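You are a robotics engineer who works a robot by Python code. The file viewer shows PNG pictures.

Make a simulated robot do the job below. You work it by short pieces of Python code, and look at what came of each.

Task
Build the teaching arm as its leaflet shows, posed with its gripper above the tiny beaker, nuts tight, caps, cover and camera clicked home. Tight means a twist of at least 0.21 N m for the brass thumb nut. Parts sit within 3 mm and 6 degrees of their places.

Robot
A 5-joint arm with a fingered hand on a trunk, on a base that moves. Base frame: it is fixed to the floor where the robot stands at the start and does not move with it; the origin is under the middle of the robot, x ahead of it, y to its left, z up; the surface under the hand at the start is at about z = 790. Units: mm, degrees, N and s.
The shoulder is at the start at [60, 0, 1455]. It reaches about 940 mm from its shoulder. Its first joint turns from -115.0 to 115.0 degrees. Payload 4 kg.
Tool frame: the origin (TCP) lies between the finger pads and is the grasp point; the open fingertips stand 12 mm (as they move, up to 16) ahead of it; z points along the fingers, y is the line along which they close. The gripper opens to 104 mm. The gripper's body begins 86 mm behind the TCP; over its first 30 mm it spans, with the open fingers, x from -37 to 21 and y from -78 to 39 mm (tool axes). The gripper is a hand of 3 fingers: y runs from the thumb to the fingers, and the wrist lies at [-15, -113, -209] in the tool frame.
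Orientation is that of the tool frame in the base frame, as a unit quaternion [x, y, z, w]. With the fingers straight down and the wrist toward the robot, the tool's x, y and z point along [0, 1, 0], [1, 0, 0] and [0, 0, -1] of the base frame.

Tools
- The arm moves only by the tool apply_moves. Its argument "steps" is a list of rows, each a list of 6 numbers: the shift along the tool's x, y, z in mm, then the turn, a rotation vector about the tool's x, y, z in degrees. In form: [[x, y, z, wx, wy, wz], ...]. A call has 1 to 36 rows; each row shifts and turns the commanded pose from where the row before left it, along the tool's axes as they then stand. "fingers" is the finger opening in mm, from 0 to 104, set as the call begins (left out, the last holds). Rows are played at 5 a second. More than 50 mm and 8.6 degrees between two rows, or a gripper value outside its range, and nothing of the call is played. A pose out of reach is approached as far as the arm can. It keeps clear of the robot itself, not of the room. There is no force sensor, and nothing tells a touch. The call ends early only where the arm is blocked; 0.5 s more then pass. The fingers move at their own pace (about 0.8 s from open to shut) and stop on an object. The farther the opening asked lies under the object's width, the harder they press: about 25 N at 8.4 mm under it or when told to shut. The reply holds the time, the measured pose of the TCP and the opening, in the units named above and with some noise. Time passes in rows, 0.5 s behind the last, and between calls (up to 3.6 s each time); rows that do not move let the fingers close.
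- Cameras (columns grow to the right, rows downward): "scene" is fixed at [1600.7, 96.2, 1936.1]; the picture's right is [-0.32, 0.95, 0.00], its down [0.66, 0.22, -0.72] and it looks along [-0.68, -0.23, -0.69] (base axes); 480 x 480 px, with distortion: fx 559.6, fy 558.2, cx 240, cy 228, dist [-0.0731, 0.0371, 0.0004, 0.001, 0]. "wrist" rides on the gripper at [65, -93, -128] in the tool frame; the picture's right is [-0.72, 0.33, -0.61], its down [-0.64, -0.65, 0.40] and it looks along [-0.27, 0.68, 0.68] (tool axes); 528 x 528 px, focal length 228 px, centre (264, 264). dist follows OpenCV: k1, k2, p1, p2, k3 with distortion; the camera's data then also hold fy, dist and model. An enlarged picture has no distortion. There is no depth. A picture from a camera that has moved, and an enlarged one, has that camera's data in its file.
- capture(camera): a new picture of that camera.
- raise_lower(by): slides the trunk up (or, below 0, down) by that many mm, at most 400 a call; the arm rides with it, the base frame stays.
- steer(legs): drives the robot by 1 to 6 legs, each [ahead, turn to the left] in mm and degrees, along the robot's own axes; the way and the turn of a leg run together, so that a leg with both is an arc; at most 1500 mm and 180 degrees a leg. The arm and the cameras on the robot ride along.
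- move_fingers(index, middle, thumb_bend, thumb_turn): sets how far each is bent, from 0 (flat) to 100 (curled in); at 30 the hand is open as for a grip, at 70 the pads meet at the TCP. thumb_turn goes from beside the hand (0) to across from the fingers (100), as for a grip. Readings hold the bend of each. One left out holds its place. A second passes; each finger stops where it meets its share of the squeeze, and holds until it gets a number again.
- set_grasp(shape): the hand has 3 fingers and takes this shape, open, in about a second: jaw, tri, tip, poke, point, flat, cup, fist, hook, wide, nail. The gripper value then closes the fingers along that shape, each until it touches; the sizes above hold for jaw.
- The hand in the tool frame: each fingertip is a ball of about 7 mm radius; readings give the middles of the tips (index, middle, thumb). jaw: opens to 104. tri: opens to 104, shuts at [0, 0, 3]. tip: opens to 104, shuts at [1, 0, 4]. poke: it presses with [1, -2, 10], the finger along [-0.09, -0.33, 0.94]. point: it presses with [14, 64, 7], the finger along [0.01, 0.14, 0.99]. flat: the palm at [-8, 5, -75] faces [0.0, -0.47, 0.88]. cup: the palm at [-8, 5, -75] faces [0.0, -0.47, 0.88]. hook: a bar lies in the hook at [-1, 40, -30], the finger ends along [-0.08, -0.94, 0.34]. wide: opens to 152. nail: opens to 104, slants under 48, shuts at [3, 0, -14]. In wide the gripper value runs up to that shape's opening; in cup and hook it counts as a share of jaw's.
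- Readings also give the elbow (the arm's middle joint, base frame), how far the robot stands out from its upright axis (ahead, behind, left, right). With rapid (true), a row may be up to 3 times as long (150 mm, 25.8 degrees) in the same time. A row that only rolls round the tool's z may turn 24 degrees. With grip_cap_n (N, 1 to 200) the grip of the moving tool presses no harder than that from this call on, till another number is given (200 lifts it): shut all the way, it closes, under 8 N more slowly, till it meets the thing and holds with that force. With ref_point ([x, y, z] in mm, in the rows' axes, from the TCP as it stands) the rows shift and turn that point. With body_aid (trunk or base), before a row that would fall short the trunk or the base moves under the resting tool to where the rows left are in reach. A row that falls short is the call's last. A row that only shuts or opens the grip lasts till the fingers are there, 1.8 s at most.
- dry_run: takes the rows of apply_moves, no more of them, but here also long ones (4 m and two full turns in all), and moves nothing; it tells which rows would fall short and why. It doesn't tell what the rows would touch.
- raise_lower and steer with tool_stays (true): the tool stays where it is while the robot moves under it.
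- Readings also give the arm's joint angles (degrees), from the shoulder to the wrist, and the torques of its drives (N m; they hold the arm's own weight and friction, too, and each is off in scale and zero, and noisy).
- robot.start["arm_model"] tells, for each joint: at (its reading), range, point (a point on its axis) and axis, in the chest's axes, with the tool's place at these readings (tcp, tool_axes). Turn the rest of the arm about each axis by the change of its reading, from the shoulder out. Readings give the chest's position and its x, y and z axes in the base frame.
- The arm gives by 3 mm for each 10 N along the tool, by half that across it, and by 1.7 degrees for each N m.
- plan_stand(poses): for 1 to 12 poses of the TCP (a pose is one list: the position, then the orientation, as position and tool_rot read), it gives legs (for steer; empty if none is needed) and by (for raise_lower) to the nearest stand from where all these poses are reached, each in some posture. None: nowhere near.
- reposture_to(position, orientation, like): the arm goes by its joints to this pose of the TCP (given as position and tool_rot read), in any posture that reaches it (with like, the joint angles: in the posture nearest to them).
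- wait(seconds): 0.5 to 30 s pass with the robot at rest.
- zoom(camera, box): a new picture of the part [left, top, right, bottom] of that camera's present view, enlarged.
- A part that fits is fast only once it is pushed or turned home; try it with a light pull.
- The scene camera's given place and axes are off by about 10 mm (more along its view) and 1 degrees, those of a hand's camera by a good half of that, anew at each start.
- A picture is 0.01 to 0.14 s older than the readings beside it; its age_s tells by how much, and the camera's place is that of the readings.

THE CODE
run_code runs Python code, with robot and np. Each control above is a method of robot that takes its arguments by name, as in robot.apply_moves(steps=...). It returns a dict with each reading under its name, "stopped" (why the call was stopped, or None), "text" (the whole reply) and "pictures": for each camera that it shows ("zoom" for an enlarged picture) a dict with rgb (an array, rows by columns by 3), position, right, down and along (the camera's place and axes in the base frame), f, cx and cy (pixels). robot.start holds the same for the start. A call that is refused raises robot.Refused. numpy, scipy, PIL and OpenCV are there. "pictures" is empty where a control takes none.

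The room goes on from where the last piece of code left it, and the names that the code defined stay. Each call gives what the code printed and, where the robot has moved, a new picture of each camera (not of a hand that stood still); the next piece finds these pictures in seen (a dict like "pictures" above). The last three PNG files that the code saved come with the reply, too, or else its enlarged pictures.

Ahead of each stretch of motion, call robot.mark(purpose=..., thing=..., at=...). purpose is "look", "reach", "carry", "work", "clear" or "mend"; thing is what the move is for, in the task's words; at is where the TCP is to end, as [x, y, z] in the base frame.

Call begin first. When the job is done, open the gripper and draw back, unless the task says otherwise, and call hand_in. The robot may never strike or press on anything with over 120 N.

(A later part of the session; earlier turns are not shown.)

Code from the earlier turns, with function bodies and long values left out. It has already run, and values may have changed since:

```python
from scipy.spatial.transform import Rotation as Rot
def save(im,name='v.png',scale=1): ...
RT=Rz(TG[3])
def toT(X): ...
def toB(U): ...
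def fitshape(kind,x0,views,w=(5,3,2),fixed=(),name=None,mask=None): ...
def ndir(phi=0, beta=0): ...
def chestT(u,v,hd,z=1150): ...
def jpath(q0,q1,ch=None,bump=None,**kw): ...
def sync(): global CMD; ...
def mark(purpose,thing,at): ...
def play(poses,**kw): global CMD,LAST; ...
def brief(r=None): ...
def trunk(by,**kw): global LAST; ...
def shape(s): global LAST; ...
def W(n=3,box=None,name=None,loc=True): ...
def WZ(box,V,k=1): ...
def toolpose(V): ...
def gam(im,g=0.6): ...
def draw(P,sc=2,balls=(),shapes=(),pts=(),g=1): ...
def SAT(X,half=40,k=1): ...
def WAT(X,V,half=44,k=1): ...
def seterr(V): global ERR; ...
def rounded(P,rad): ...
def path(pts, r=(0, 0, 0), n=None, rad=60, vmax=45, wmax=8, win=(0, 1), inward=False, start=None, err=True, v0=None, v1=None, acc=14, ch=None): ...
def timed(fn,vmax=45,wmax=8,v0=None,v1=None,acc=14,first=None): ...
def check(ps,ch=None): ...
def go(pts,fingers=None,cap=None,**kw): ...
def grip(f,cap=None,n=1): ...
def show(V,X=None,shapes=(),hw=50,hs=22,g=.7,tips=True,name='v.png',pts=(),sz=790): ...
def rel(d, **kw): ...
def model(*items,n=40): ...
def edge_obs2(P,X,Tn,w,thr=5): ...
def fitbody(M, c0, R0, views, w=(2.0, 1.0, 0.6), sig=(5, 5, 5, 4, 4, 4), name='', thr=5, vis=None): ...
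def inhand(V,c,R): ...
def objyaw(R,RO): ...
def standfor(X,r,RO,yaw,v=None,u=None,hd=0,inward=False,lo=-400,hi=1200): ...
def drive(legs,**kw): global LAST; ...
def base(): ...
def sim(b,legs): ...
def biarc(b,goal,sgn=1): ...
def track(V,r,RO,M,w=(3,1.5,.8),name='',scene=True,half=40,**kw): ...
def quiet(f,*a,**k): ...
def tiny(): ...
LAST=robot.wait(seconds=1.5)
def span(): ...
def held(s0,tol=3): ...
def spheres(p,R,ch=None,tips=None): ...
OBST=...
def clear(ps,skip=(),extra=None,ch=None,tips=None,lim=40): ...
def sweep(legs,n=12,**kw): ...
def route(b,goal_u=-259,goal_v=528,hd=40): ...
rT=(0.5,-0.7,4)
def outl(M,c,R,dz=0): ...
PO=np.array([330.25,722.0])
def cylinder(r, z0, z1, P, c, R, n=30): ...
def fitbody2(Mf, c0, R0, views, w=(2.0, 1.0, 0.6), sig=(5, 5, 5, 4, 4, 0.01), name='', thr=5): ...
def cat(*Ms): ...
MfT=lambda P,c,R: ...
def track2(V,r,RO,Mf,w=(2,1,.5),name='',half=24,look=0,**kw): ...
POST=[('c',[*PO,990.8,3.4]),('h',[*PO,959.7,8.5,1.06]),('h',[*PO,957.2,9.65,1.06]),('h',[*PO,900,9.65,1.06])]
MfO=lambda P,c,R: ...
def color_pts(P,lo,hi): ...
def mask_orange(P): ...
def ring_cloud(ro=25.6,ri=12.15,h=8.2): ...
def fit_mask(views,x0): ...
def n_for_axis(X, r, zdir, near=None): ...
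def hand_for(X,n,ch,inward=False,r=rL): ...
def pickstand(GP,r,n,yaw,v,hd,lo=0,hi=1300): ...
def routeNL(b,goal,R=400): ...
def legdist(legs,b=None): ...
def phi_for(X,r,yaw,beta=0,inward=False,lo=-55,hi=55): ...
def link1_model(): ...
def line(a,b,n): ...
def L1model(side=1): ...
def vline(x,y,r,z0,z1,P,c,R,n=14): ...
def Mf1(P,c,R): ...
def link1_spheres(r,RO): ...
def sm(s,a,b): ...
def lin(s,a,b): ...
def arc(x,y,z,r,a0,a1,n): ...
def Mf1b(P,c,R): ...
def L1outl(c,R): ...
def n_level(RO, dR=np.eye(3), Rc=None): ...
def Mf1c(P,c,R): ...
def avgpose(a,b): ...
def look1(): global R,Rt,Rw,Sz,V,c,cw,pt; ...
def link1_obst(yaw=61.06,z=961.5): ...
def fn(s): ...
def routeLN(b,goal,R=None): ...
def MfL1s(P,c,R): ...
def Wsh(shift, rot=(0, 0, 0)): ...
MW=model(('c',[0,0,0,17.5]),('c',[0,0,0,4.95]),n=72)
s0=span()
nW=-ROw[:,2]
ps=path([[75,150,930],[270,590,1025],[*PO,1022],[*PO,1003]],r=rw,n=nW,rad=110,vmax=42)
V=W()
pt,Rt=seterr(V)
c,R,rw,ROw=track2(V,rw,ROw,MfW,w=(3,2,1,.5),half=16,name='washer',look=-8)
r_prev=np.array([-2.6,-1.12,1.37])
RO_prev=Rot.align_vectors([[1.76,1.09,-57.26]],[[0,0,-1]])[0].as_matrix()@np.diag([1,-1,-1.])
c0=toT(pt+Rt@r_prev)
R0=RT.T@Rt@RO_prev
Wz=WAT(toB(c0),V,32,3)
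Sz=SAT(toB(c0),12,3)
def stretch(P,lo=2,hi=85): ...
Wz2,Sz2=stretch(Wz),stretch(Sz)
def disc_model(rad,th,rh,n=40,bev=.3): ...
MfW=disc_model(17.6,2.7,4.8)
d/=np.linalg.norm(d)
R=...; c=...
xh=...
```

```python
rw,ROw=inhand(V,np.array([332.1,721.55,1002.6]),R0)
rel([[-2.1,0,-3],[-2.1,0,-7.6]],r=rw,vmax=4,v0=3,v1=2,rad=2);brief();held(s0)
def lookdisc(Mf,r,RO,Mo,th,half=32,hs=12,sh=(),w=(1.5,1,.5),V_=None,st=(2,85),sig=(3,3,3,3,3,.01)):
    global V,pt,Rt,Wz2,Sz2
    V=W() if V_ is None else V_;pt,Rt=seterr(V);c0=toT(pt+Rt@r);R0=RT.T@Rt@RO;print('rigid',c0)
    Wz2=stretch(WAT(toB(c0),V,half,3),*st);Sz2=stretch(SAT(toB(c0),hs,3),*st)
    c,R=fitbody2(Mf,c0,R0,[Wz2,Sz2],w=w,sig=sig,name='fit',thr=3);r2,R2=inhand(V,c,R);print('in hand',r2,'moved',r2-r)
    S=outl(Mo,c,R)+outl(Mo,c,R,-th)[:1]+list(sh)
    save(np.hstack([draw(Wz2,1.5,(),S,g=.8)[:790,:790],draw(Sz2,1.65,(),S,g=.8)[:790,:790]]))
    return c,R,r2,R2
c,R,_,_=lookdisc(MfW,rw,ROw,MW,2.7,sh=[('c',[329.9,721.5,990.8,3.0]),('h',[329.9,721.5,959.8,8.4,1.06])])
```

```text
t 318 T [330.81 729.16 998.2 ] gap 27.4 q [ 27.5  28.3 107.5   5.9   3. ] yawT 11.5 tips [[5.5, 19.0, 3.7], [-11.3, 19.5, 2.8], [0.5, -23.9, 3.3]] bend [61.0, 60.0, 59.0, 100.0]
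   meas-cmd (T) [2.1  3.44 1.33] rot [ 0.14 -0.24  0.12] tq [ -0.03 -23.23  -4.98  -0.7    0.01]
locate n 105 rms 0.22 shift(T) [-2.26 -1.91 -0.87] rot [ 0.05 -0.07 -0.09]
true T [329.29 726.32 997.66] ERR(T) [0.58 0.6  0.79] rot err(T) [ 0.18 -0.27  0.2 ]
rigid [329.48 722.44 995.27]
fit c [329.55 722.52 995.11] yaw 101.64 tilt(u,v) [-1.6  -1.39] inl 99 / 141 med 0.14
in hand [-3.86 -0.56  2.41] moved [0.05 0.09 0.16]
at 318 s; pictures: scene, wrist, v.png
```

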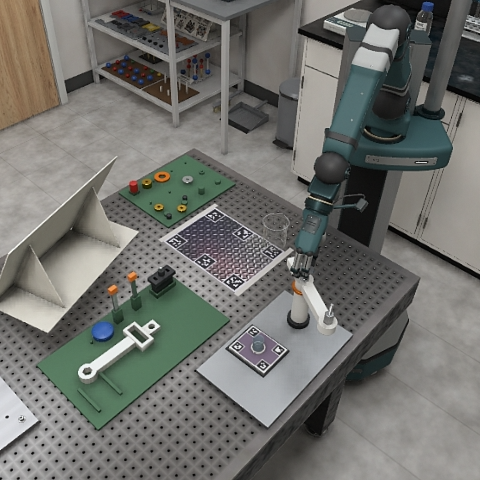

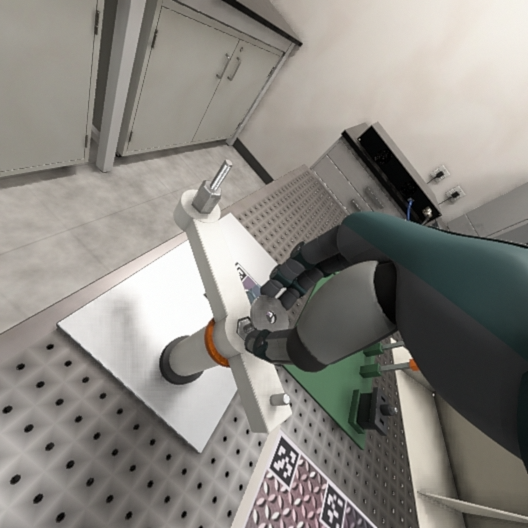

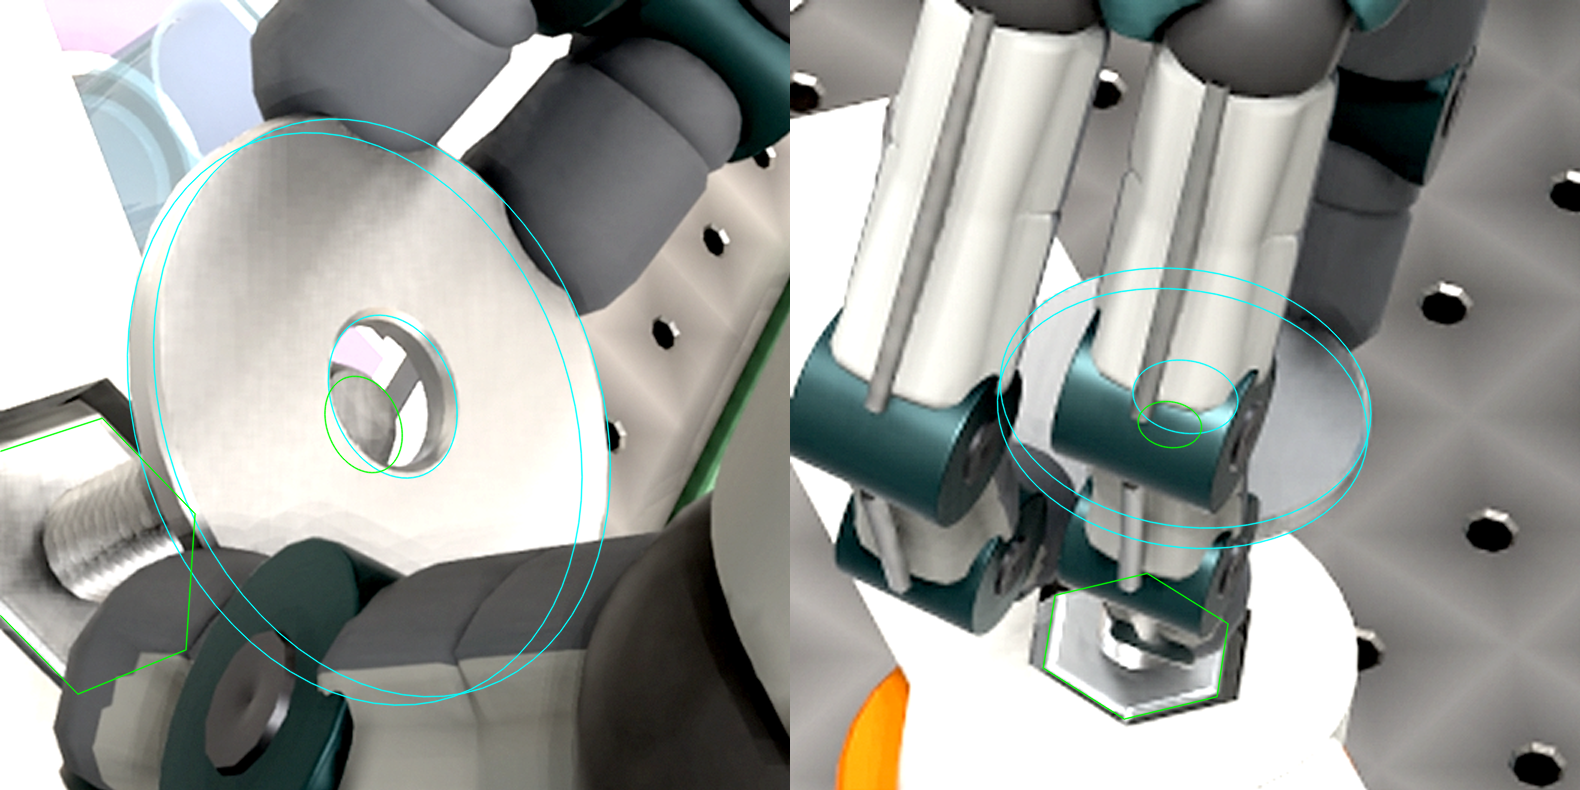

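```python
rel([[0.3,-1.1,-0.5],[0.3,-1.1,-10]],r=rw,vmax=3,v0=1.5,v1=3,rad=.4);brief();held(s0)
c,R,_,_=lookdisc(MfW,rw,ROw,MW,2.7,sh=[('c',[329.9,721.5,990.8,3.0]),('h',[329.9,721.5,959.8,8.4,1.06])])
```

```text
t 319 T [330.4  726.58 987.2 ] gap 26.6 q [ 27.7  29.3 107.9   4.4   2.8] yawT 11.5 tips [[6.1, 19.4, 4.2], [-11.3, 19.5, 2.8], [-1.3, -22.9, 2.9]] bend [60.0, 60.0, 59.0, 100.0]
   meas-cmd (T) [1.38 1.96 0.33] rot [ 0.04 -0.19  0.24] tq [  0.08 -23.51  -4.67  -0.57  -0.03]
locate n 95 rms 0.37 shift(T) [-2.46 -1.7  -0.19] rot [ 0.    0.05 -0.04]
true T [329.22 724.39 987.48] ERR(T) [ 0.2  -0.23  0.61] rot err(T) [ 0.08 -0.3   0.25]
rigid [329.41 720.51 985.09]
fit c [329.54 721.29 984.96] yaw 101.54 tilt(u,v) [-1.41  0.65] inl 86 / 136 med 0.15
in hand [-3.18 -0.37  2.41] moved [0.74 0.28 0.16]
at 319 s; pictures: scene, wrist, v.png
```

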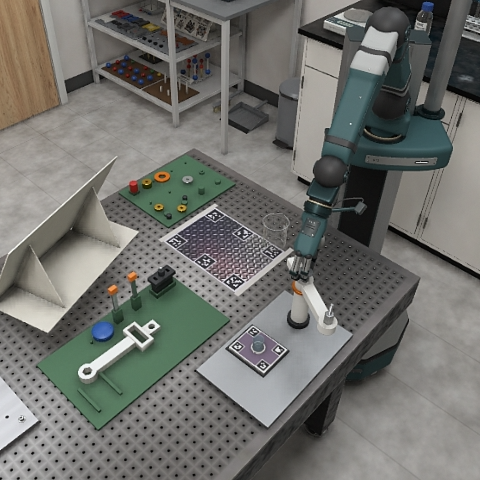

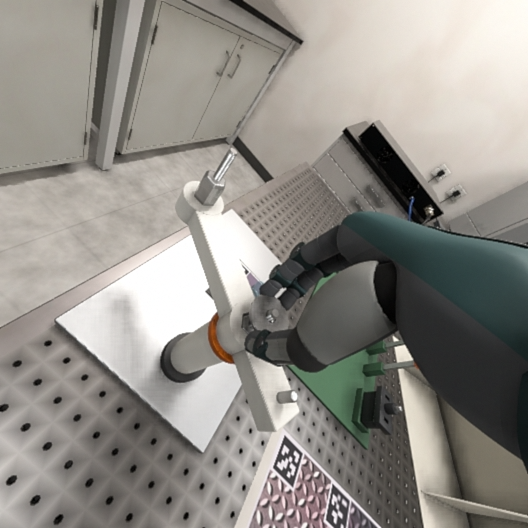

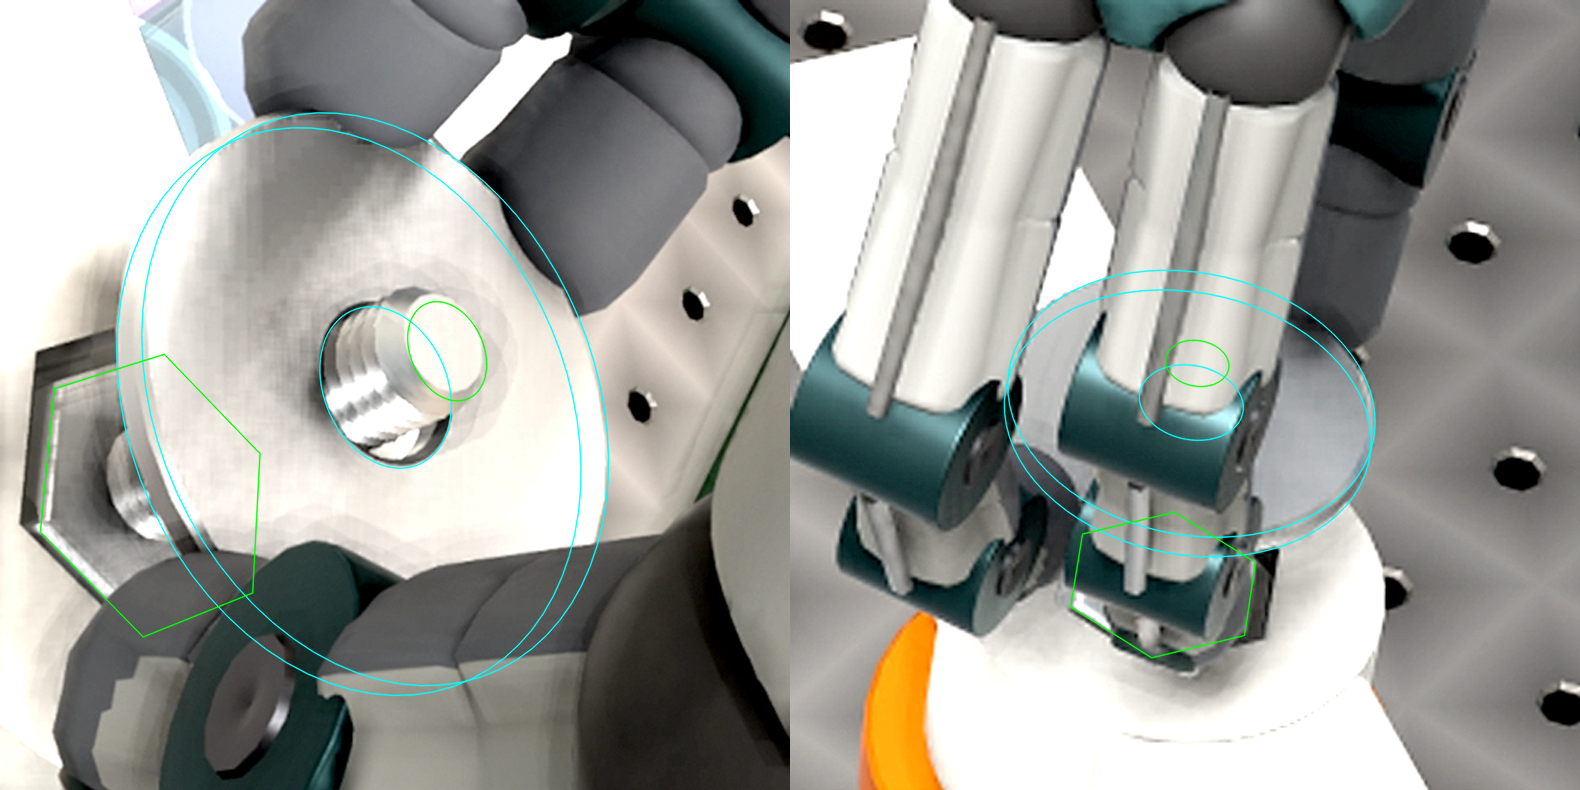

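```python
rel([0.3,0.4,-12],r=rw,vmax=5,v0=3,v1=3);brief()
mark('clear','steel washer',toB([*PO,1020]))
grip(46,n=2)
rel([0,0,38],r=rw,vmax=20,v1=12);brief()
V=W();pt,Rt=seterr(V)
show(V,np.r_[PO,968],[('c',[*PO,963.7,17.6])]+POST[-1:],hw=55,hs=16,tips=False);
```

```text
t 320 T [331.65 725.71 975.  ] gap 26.8 q [ 27.6  30.9 107.9   2.9   2.9] yawT 11.4 tips [[5.8, 19.6, 4.6], [-11.3, 19.5, 2.8], [-1.3, -22.9, 2.9]] bend [60.0, 60.0, 59.0, 100.0]
   meas-cmd (T) [2.33 0.69 0.13] rot [ 0.14 -0.24  0.15] tq [ -0.16 -23.35  -5.15  -0.63   0.04]
t 323 T [ 328.85  725.37 1013.4 ] gap 45.5 q [ 27.7  26.6 107.2   7.8   2.8] yawT 11.5 tips [[6.1, 30.1, 4.1], [-11.8, 30.0, 3.2], [-0.3, -31.0, 2.5]] bend [52.0, 53.0, 53.0, 100.0]
   meas-cmd (T) [-0.46  0.35  0.53] rot [ 0.04 -0.19  0.2 ] tq [ -0.08 -22.25  -5.76  -0.54   0.01]
locate n 107 rms 0.27 shift(T) [-2.8  -0.87 -1.15] rot [ 0.09  0.08 -0.07]
true T [ 329.06  723.82 1012.46] ERR(T) [-0.26 -1.2  -0.41] rot err(T) [ 0.07 -0.32  0.2 ]
at 323 s; pictures: scene, wrist, v.png
```

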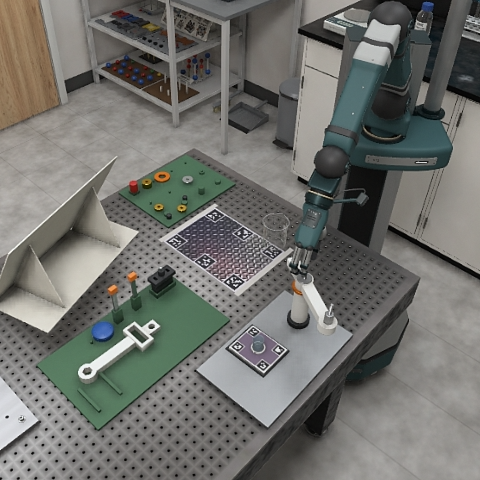

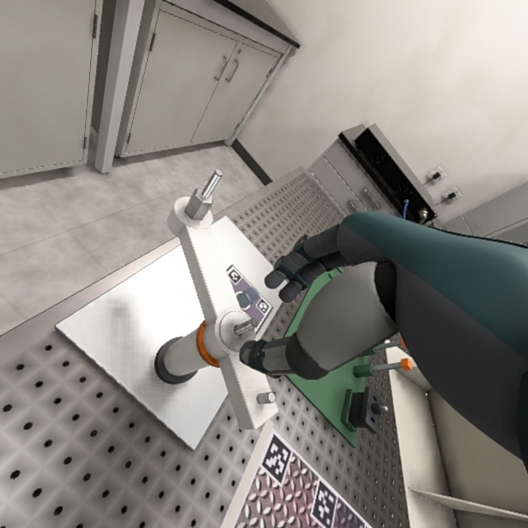

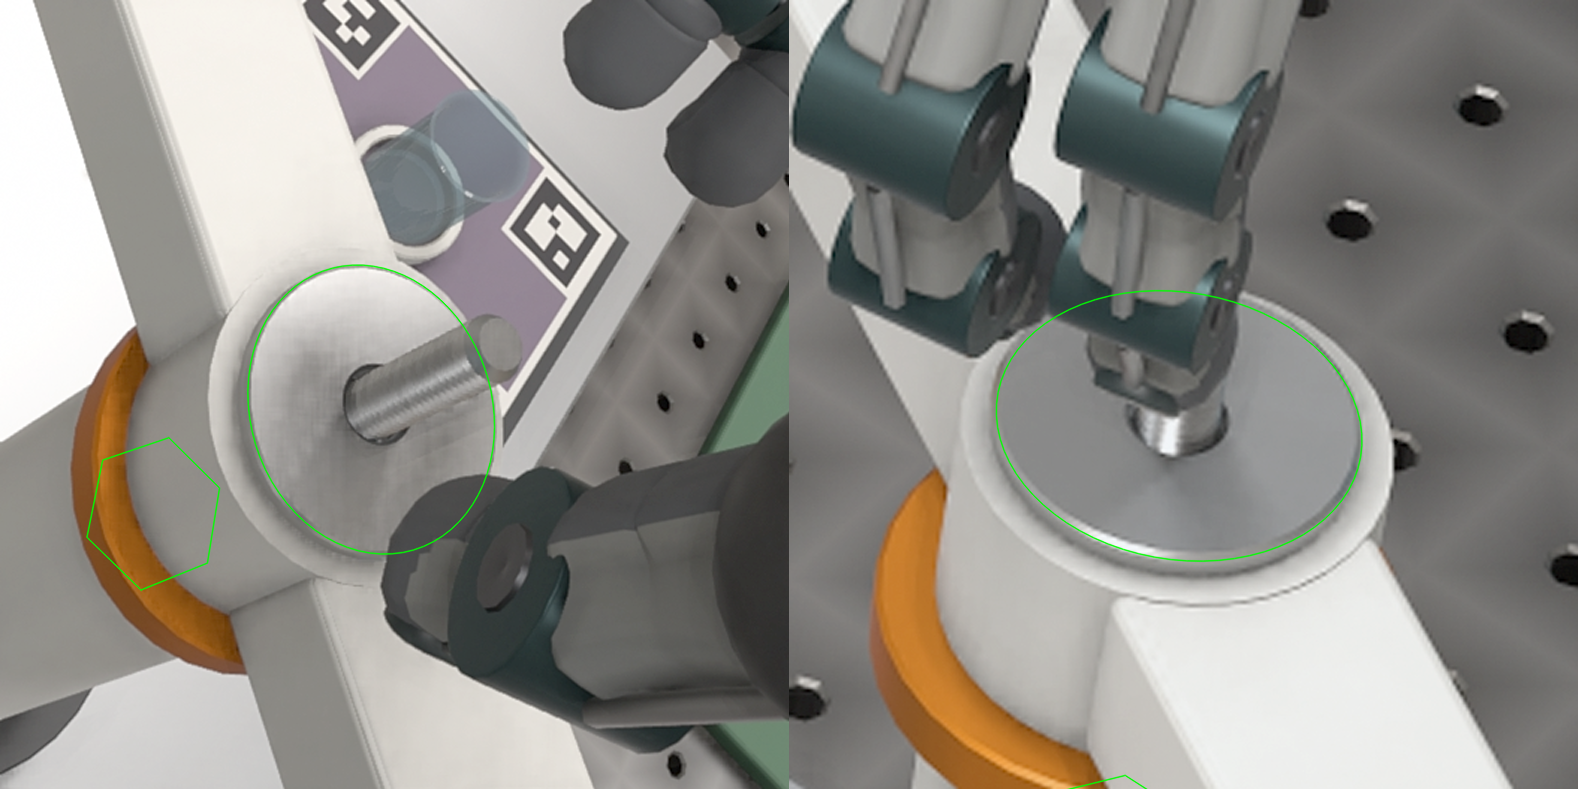

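```python
OBST['w1']=(*PO,961,963.7,17.6)
NA=np.array([283.1,139.4,810.9]);phiN=-30
mark('reach','brass thumb nut',toB(NA))
shape('tip');print(LAST['fingertips'])
ERR=RT@np.array([1.5,0.5,0.5])
ps=path([[310,600,1030],[280,190,930],NA+[0,0,32]],r=rT,n=ndir(phiN),rad=130,win=(0.2,.9));check(ps);clear(ps,lim=45)
play(ps,fingers=41);brief()
V=W();pt,Rt=seterr(V)
Wz=WAT(toB(NA),V,45,2);Sz=SAT(toB(NA),14,2)
xh=fitshape('c',[*NA,4.7],[Wz,Sz],name='hole',w=(12,6,3))
print('tips',[toT(pt+Rt@np.array(t)) for t in LAST['fingertips']],'r',toT(pt+Rt@rT))
show(V,NA+[0,0,12],[('c',[*NA,14.1]),('c',xh)],hw=85,hs=26);
```

```text
[[1.0, 58.2, 2.9], [-8.0, -4.2, -43.6], [-0.6, -58.6, 2.2]]
rows 18 q range [ 27.8   20.38  90.67 -12.8  -43.81] [ 79.96  55.89 116.19   8.12   2.85] ok
clear {'stand1': (28, 18, 13), 'L1pin': (41, 2, 12), 'nutB': (41, 18, 12), 'capA': (34, 18, 12), 'stubA': (39, 18, 12)}
t 328 T [283.19 140.79 845.4 ] gap 42.6 q [ 79.9  55.8  90.7 -12.9 -43.9] yawT -4.9 tips [[-0.3, 28.8, 3.6], [-8.5, -3.9, -47.2], [0.3, -28.9, 3.4]] bend [54.0, 93.0, 54.0, 100.0]
   meas-cmd (T) [ 0.76  0.39 -0.71] rot [-0.19  0.09  0.06] tq [ -0.64 -30.46  -4.9   -0.71   0.  ]
locate n 41 rms 0.41 shift(T) [-0.8   0.82  0.21] rot [ 0.01  0.05 -0.09]
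true T [283.73 141.44 847.05] ERR(T) [1.29 1.04 0.93] rot err(T) [-0.03 -0.    0.25]
hole [283.19 139.24 811.79   4.79] n 126 med 0.33
tips [array([312.26, 137.  , 844.08]), array([281.18, 157.97, 892.17]), array([254.81, 142.4 , 843.95])] r [282.9  139.93 843.33]
at 328 s; pictures: scene, wrist, v.png
```

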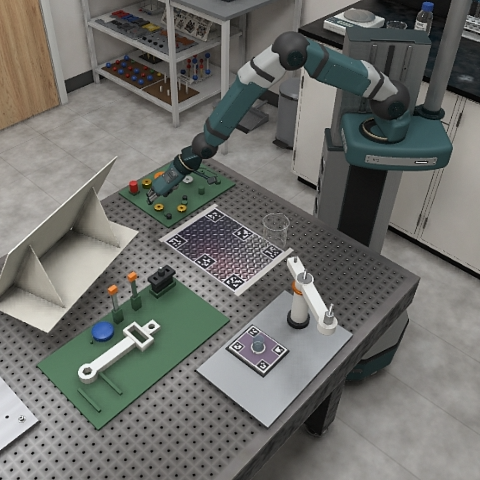

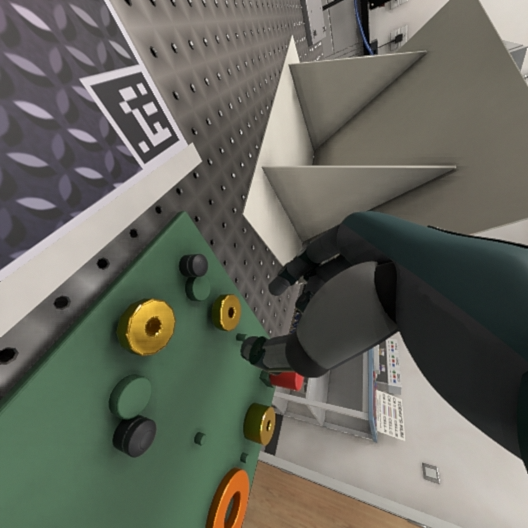

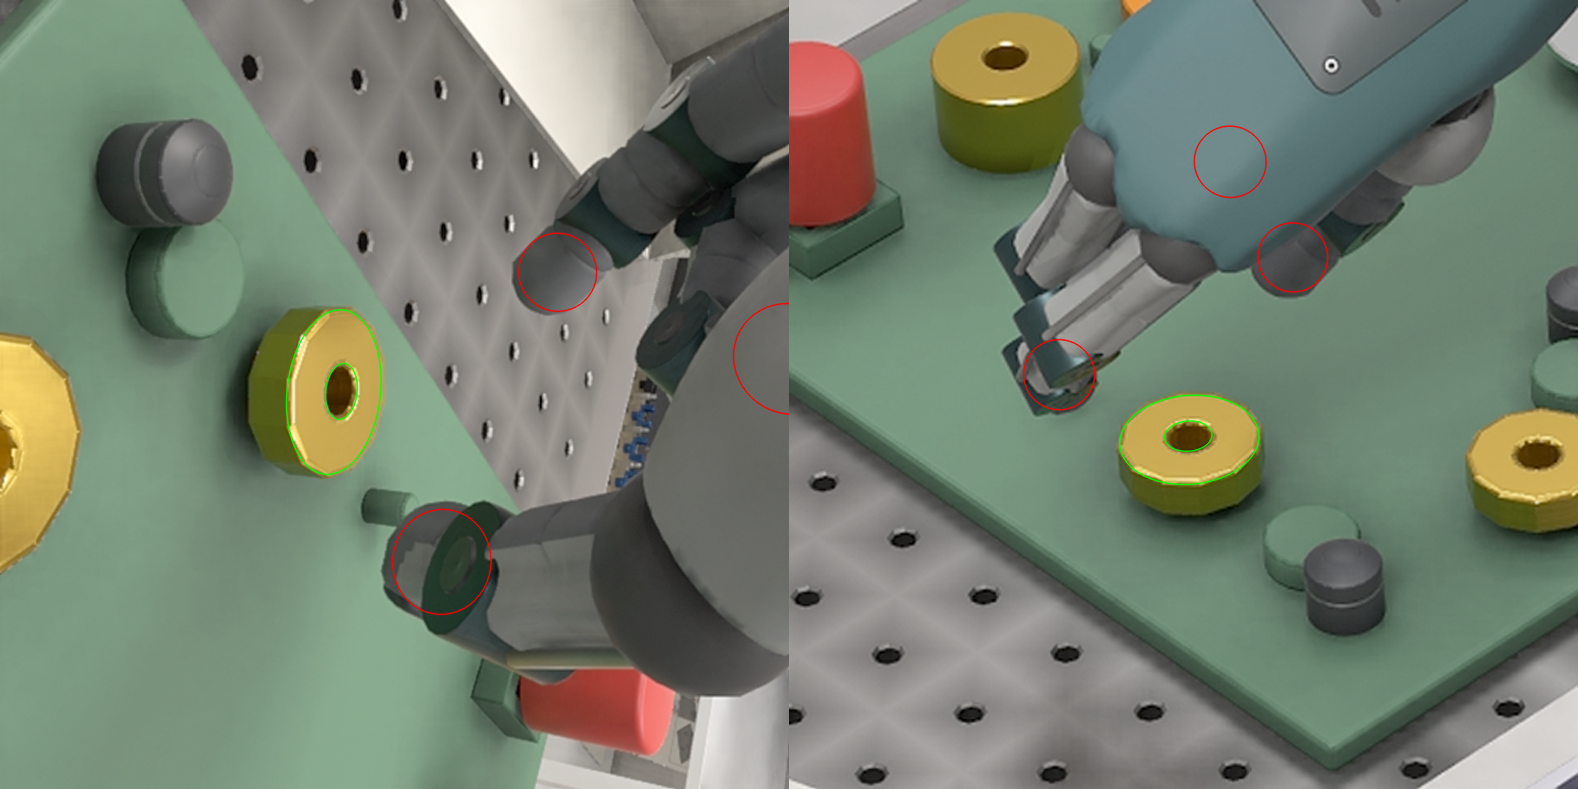

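```python
NA=np.array([283.15,139.3,811.7])
rel([0,-0.2,-36.8],r=rT,vmax=14,v1=3);brief()
V=Wsh([-.8,.8,.2]);pt,Rt=toolpose(V)
print('tips',[toT(pt+Rt@np.array(t)) for t in LAST['fingertips']],'r',toT(pt+Rt@rT))
show(V,NA+[0,0,-3],[('c',[*NA,13.6]),('c',[*NA,4.8]),('c',[*NA[:2],801,13.6])],hw=60,hs=18);
```

```text
t 329 T [283.89 141.96 810.6 ] gap 43.0 q [ 79.8  60.7  88.5 -15.5 -43.9] yawT -4.9 tips [[-0.3, 28.8, 3.6], [-8.5, -3.9, -47.2], [0.3, -28.9, 3.4]] bend [54.0, 93.0, 54.0, 100.0]
   meas-cmd (T) [1.45 1.76 1.29] rot [-0.19  0.09  0.07] tq [  0.25 -27.92  -4.18  -0.55  -0.06]
tips [array([313.46, 137.77, 808.42]), array([282.36, 158.82, 856.45]), array([256.01, 143.2 , 808.23])] r [284.1  140.72 807.64]
at 329 s; pictures: scene, wrist, v.png
```

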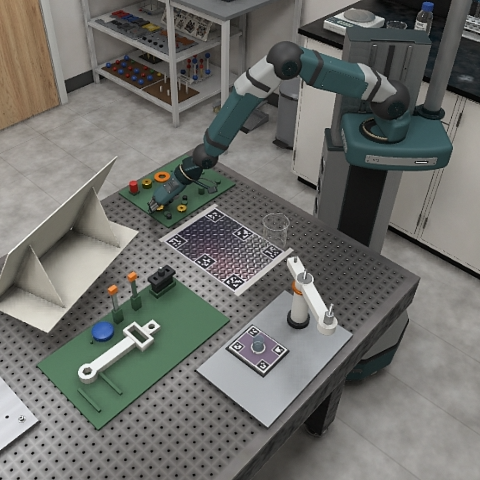

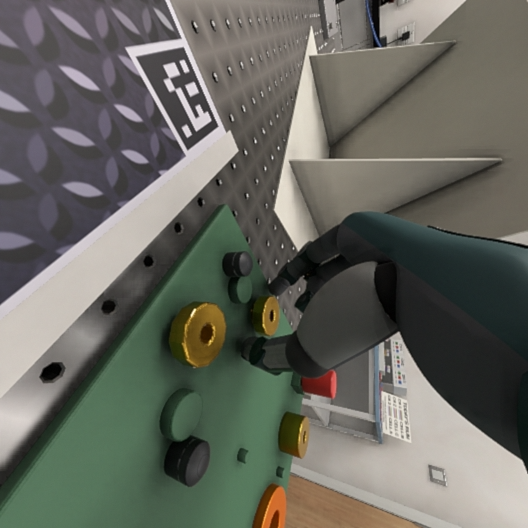

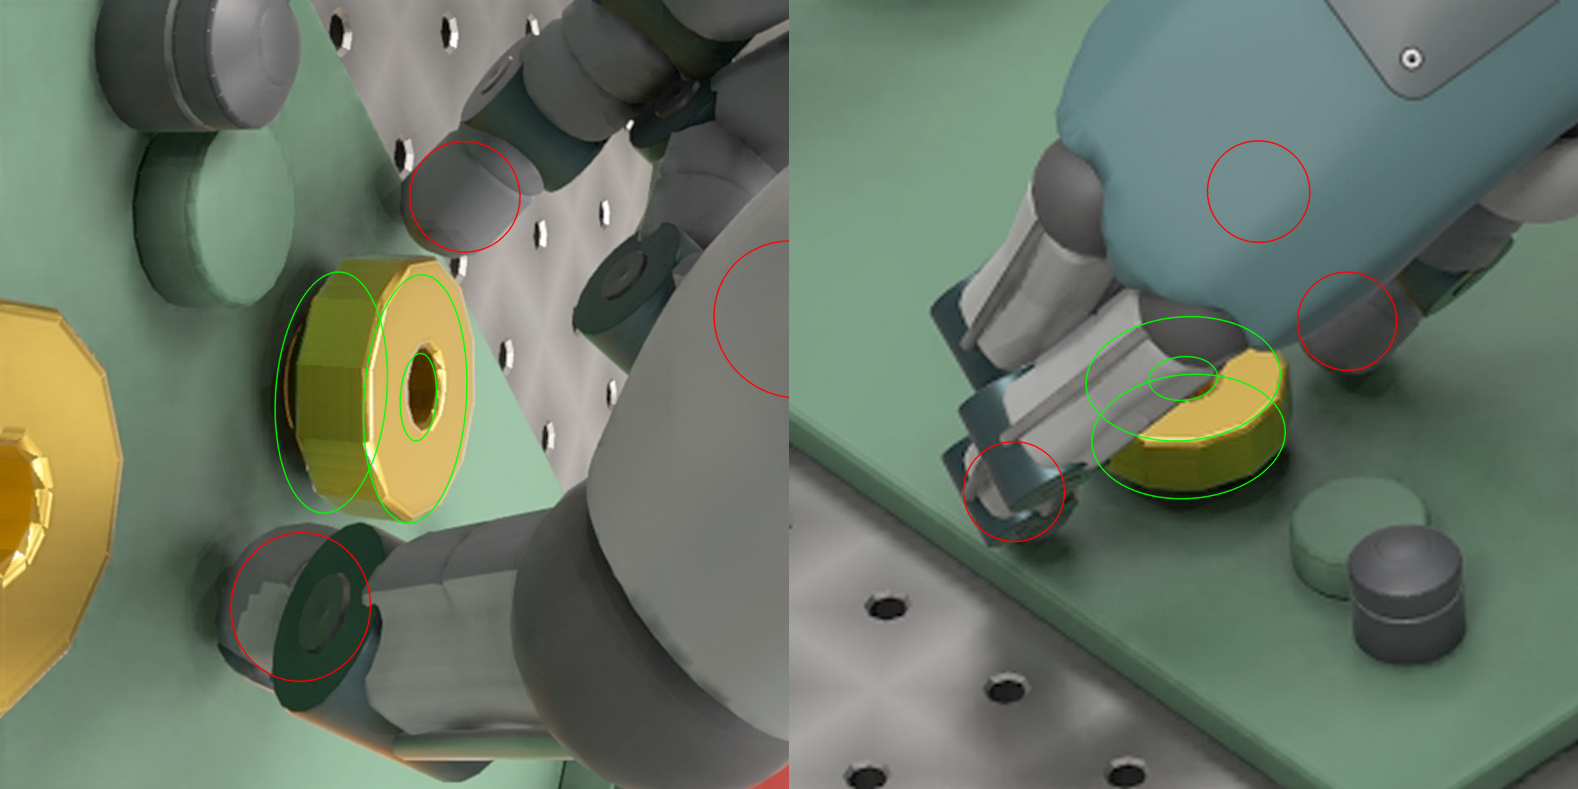

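```python
rel([0,-0.5,-0.8],r=rT,vmax=2)
grip(0,10,n=3);brief()
mark('carry','brass thumb nut',toB([*PO,980]))
rel([0,0,30],r=rT,vmax=10,v0=3,v1=8);brief();s0=span()
V=W();pt,Rt=seterr(V)
def nut_model(P,c,R):
    o=R.T@(toT(P['position'])-c);a=np.degrees(np.arctan2(o[1],o[0]))
    return cat(arc(0,0,-.3,14.0,a+95,a+265,36),arc(0,0,-10.2,14.0,a-75,a+75,36),arc(0,0,0,4.8,0,350,30),arc(0,0,-.1,13.6,a-70,a+70,24),cylinder(14.4,-9,-2,P,c,R,6))
MN=model(('c',[0,0,0,13.6]),('c',[0,0,0,4.8]),n=72)
nN=ndir(phiN);rn=rT-5.0*nN;ROn=Rt.T@RT
c,R,rn,ROn=lookdisc(nut_model,rn,ROn,MN,10.5,half=45,hs=14,w=(3,2,1,.5),V_=V,st=(1,99));print(ROn[:,2]*57.3,nN*57.3)
```

```text
t 330 T [283.79 141.92 810.6 ] gap 25.8 q [ 79.8  60.7  88.6 -15.7 -43.9] yawT -4.9 tips [[-0.5, 20.9, 4.1], [-8.5, -3.9, -47.2], [0.6, -22.3, 2.8]] bend [58.0, 93.0, 60.0, 100.0]
   meas-cmd (T) [1.36 2.22 2.09] rot [-0.17 -0.07  0.14] tq [ -0.41 -27.95  -2.99  -0.19   0.02]
t 332 T [284.15 140.33 838.  ] gap 27.8 q [ 79.9  56.8  90.4 -13.5 -43.9] yawT -4.9 tips [[0.1, 19.6, 3.5], [-8.8, -4.1, -56.2], [-0.9, -21.5, 3.2]] bend [60.0, 99.0, 59.0, 100.0]
   meas-cmd (T) [ 1.72  0.64 -0.51] rot [-0.19  0.09  0.1 ] tq [  0.2  -30.29  -4.55  -0.65  -0.08]
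locate n 34 rms 0.62 shift(T) [-0.73  1.18  0.95] rot [-0.01 -0.   -0.1 ]
true T [283.46 141.65 839.37] ERR(T) [1.03 1.95 0.85] rot err(T) [-0.04  0.02  0.27]
true T [283.46 141.65 839.37] ERR(T) [1.03 1.95 0.85] rot err(T) [-0.04  0.02  0.27]
rigid [282.64 140.14 840.65]
fit c [283.82 139.98 840.51] yaw -0.01 tilt(u,v) [0.03 0.84] inl 115 / 149 med 0.12
in hand [-1.99  0.5  -0.18] moved [0.01 1.2  0.15]
[-27.97  -0.06 -50.03] [28.65  0.   49.62]
at 332 s; pictures: scene, wrist, v.png
```

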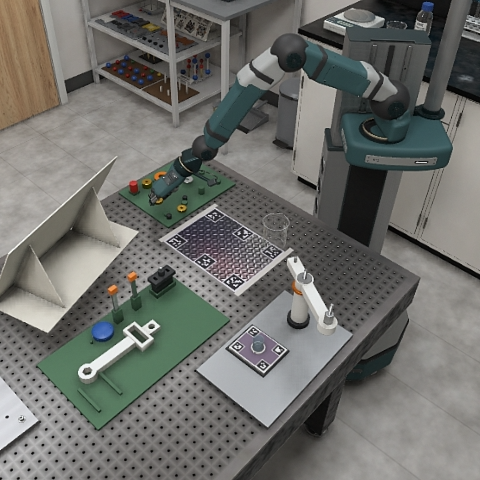

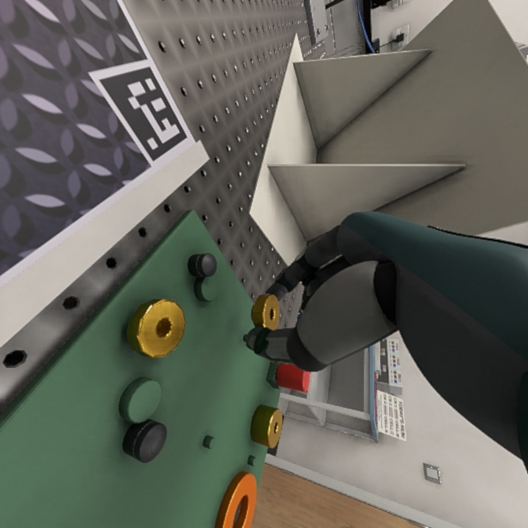

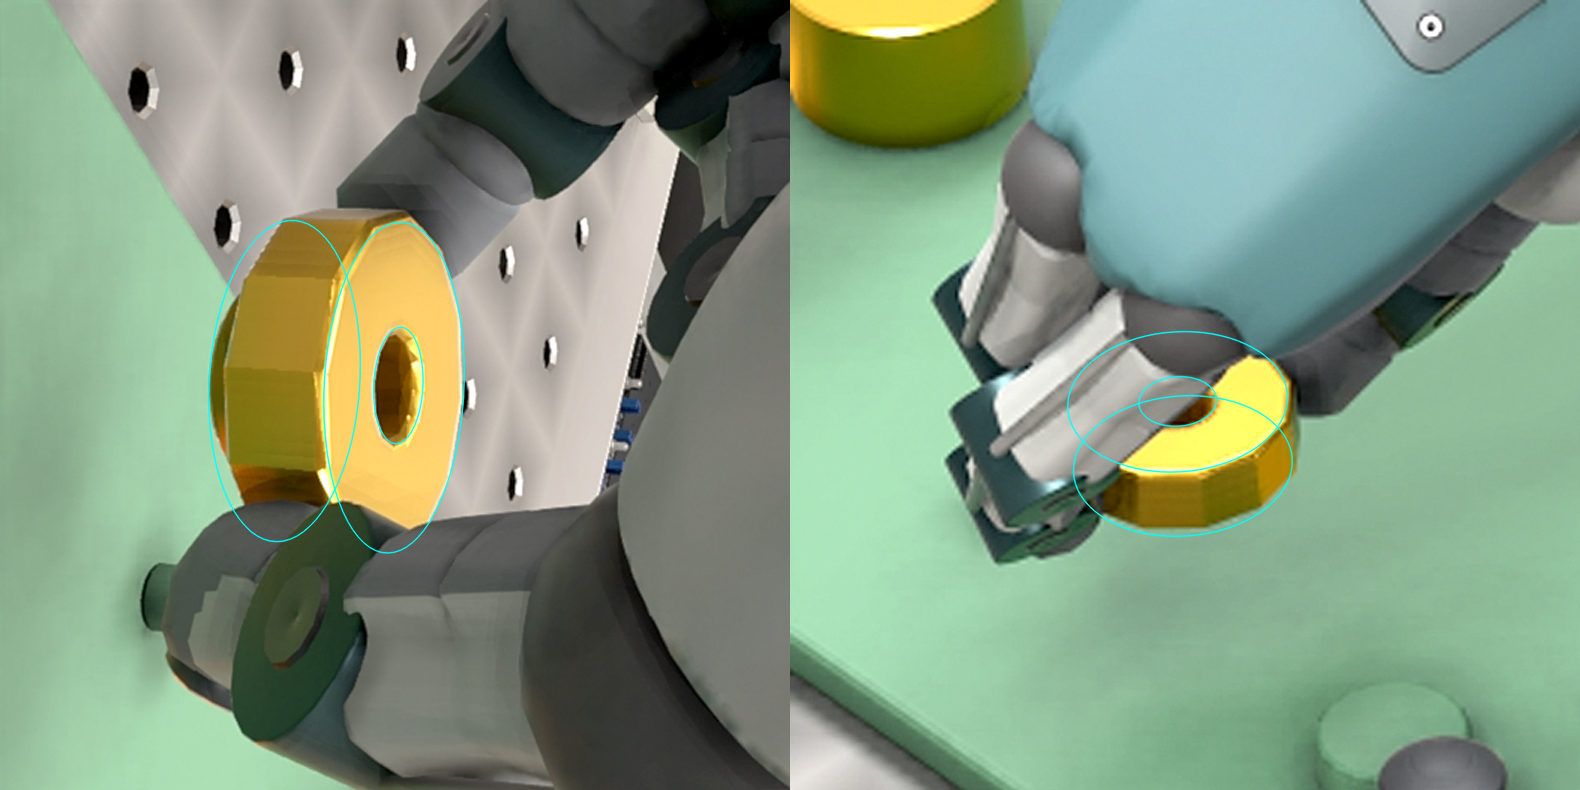

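```python
def nut_model(P,c,R):
    o=R.T@(toT(P['position'])-c);a=np.degrees(np.arctan2(o[1],o[0]))
    return cat(arc(0,0,-.3,14.0,a+95,a+265,36),arc(0,0,-8.6,14.3,a-75,a+75,36),arc(0,0,0,4.8,0,350,30),arc(0,0,-.1,13.6,a-70,a+70,24),cylinder(14.4,-7.5,-2,P,c,R,6))
OBST.pop('nutA');ERR=RT@np.array([0.5,0,0.5])
nN=-ROn[:,2]
ps=path([[280,190,930],[300,590,1035],[*PO,1030],[*PO,1012]],r=rn,n=nN,rad=110,vmax=42,v0=8);check(ps);clear(ps,extra=[[*(rn+6*nN),15]],lim=40)
play(ps);brief();held(s0)
c,R,rn2,ROn2=lookdisc(nut_model,rn,ROn,MN,8.7,half=55,hs=16,w=(3,2,1,.5),st=(1,99),sh=POST[-2:]+[('c',[*PO,990.8,3]),('c',[*PO,963.7,17.6])])
```

```text
rows 20 q range [ 25.05  17.27  90.18 -13.34 -43.82] [ 80.01  56.91 123.85  -3.01 -42.94] ok
clear {'post': (31, 20, 35), 'stud': (0, 20, 35), 'L1_-45': (39, 20, 12), 'L1_-30': (32, 20, 35), 'L1_-15': (30, 20, 35), 'L1_0': (29, 20, 35), 'L1_15': (30, 20, 35), 'L1_30': (32, 20, 35), 'L1_45': (39, 20, 10), 'L1hub': (29, 20, 35), 'L1pin': (35, 16, 35), 'capB': (34, 0, 35), 'stubB': (25, 0, 35), 'w1': (27, 20, 35)}
t 336 T [ 328.8   725.24 1010.4 ] gap 25.6 q [ 24.8  25.1 113.6  -4.6 -42.6] yawT 49.3 tips [[-0.3, 19.2, 3.8], [-9.0, -3.0, -57.0], [-0.7, -20.9, 3.7]] bend [60.0, 100.0, 60.0, 100.0]
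   meas-cmd (T) [0.62 2.54 0.02] rot [ 0.25 -0.11 -0.01] tq [ -0.54 -22.61  -4.94  -0.75   0.06]
locate n 55 rms 0.33 shift(T) [-3.32 -2.63 -1.09] rot [ 0.04 -0.06 -0.04]
true T [ 326.57  723.42 1010.33] ERR(T) [-1.61  0.72 -0.05] rot err(T) [ 0.29 -0.14  0.1 ]
rigid [ 328.14  722.72 1011.45]
fit c [ 328.88  722.15 1011.34] yaw 54.15 tilt(u,v) [-0.17  0.88] inl 144 / 184 med 0.11
in hand [-2.74  0.55  0.38] moved [-0.76  0.05  0.55]
at 336 s; pictures: scene, wrist, v.png
```

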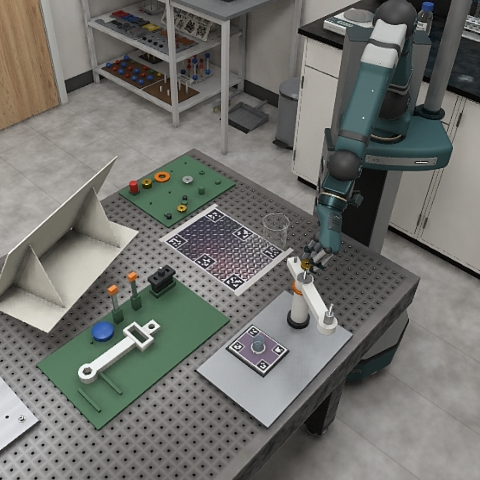

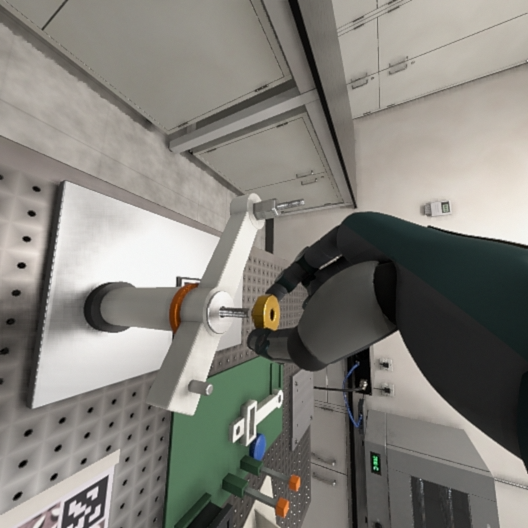

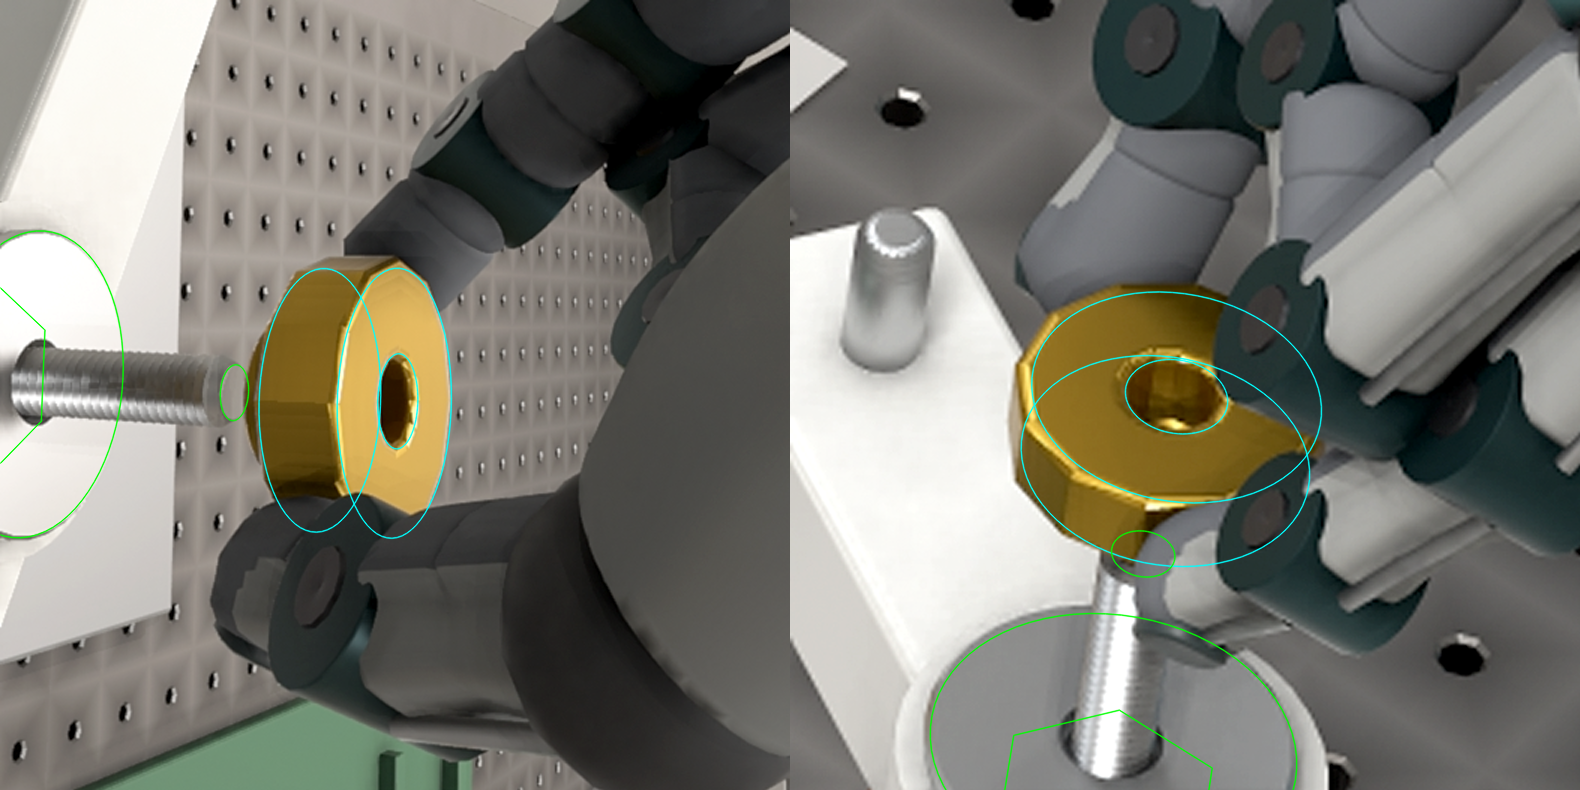

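```python
def stud_fit(views,P0=PO,z0=966,z1=986,name='stud'):
    def Mf(P,c,R): return cylinder(3.9,z0-c[2],z1-c[2],P,c,R,24)
    return fitbody2(Mf,np.r_[P0,z1],np.eye(3),views,w=(1.5,1,.5),sig=(2,2,.01,.01,.01,.01),name=name,thr=3)[0]
cs=stud_fit([Wz2,Sz2])
xh=fitshape('c',[*c,4.8],[Wz2,Sz2],name='hole',w=(10,6,3))
def Mf(P,c,R): return cylinder(14.4,-7.5,-2,P,c,R,12)
ca=fitbody2(Mf,c,R,[Wz2,Sz2],w=(1.5,1,.5),sig=(2,2,.01,.01,.01,.01),name='nut sides',thr=3)[0]
sh=[('c',xh),('c',[*cs[:2],990.8,3]),('c',[*cs[:2],975,3.9]),('c',[*xh[:2],xh[2]-1,14.4]),('c',[*xh[:2],xh[2]-14.5,8.5])]
save(np.hstack([draw(Wz2,1.5,(),sh,g=.8)[:790,:790],draw(Sz2,1.65,(),sh,g=.8)[:790,:790]]))
```

```text
stud c [330.38 722.03 986.  ] yaw 0.00 tilt(u,v) [ 0. -0.] inl 69 / 72 med 0.06
hole [ 328.73  721.82 1011.29    4.49] n 122 med 0.67
nut sides c [ 328.95  721.23 1011.34] yaw 54.15 tilt(u,v) [-0.17  0.88] inl 31 / 38 med 0.05
at 336 s; pictures: v.png
```

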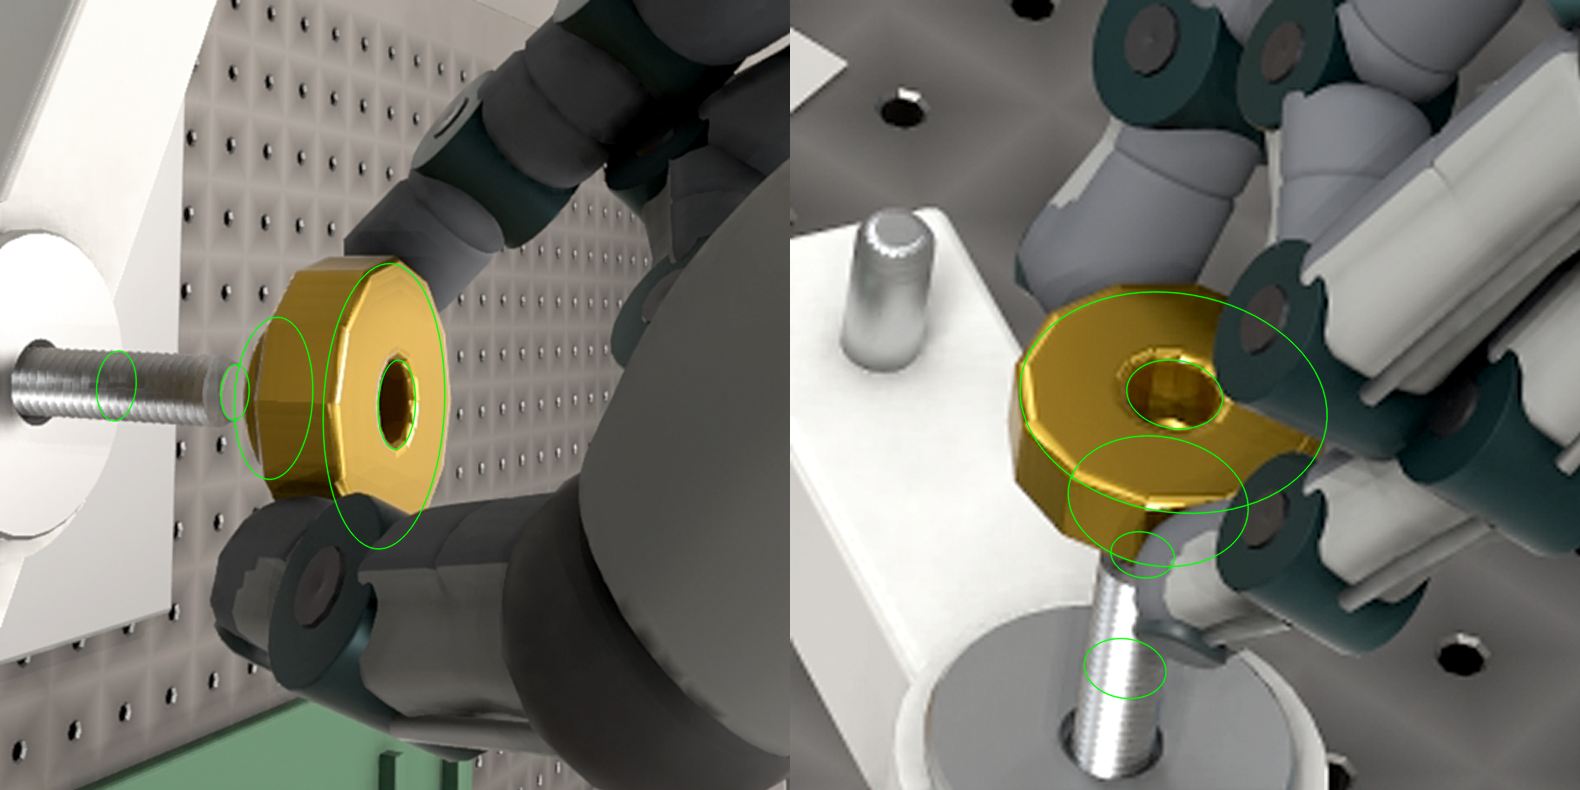

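```python
rn,ROn=inhand(V,np.array([328.9,721.6,1011.35]),R)
rel([[1.5,0.4,-2.5],[1.5,0.4,-10.5]],r=rn,vmax=3,v0=2.5,v1=2,rad=1);brief();held(s0)
shp=[('c',[330.35,722,990.8,3]),('c',[*PO,963.7,17.6])]
c,R,rn2,ROn2=lookdisc(nut_model,rn,ROn,MN,8.7,half=55,hs=16,w=(3,2,1,.5),st=(1,99),sh=shp)
```

```text
t 337 T [ 331.29  725.77 1000.7 ] gap 25.9 q [ 24.9  26.6 113.3  -6.  -42.7] yawT 49.3 tips [[-0.3, 19.2, 3.8], [-8.5, -3.3, -55.4], [-0.4, -21.7, 3.1]] bend [60.0, 99.0, 60.0, 100.0]
   meas-cmd (T) [1.62 2.67 0.82] rot [ 0.23 -0.22  0.04] tq [ -0.08 -22.74  -5.35  -0.83  -0.01]
locate n 52 rms 0.36 shift(T) [-2.17 -2.   -1.32] rot [-0.05 -0.01 -0.05]
true T [329.09 722.96 999.7 ] ERR(T) [-0.58 -0.13 -0.18] rot err(T) [ 0.26 -0.17  0.06]
rigid [ 331.42  721.15 1000.72]
fit c [ 330.93  721.97 1000.45] yaw 54.07 tilt(u,v) [ 0.59 -1.09] inl 136 / 180 med 0.12
in hand [-2.14  0.44  0.34] moved [ 0.93  0.3  -0.2 ]
at 337 s; pictures: scene, wrist, v.png
```

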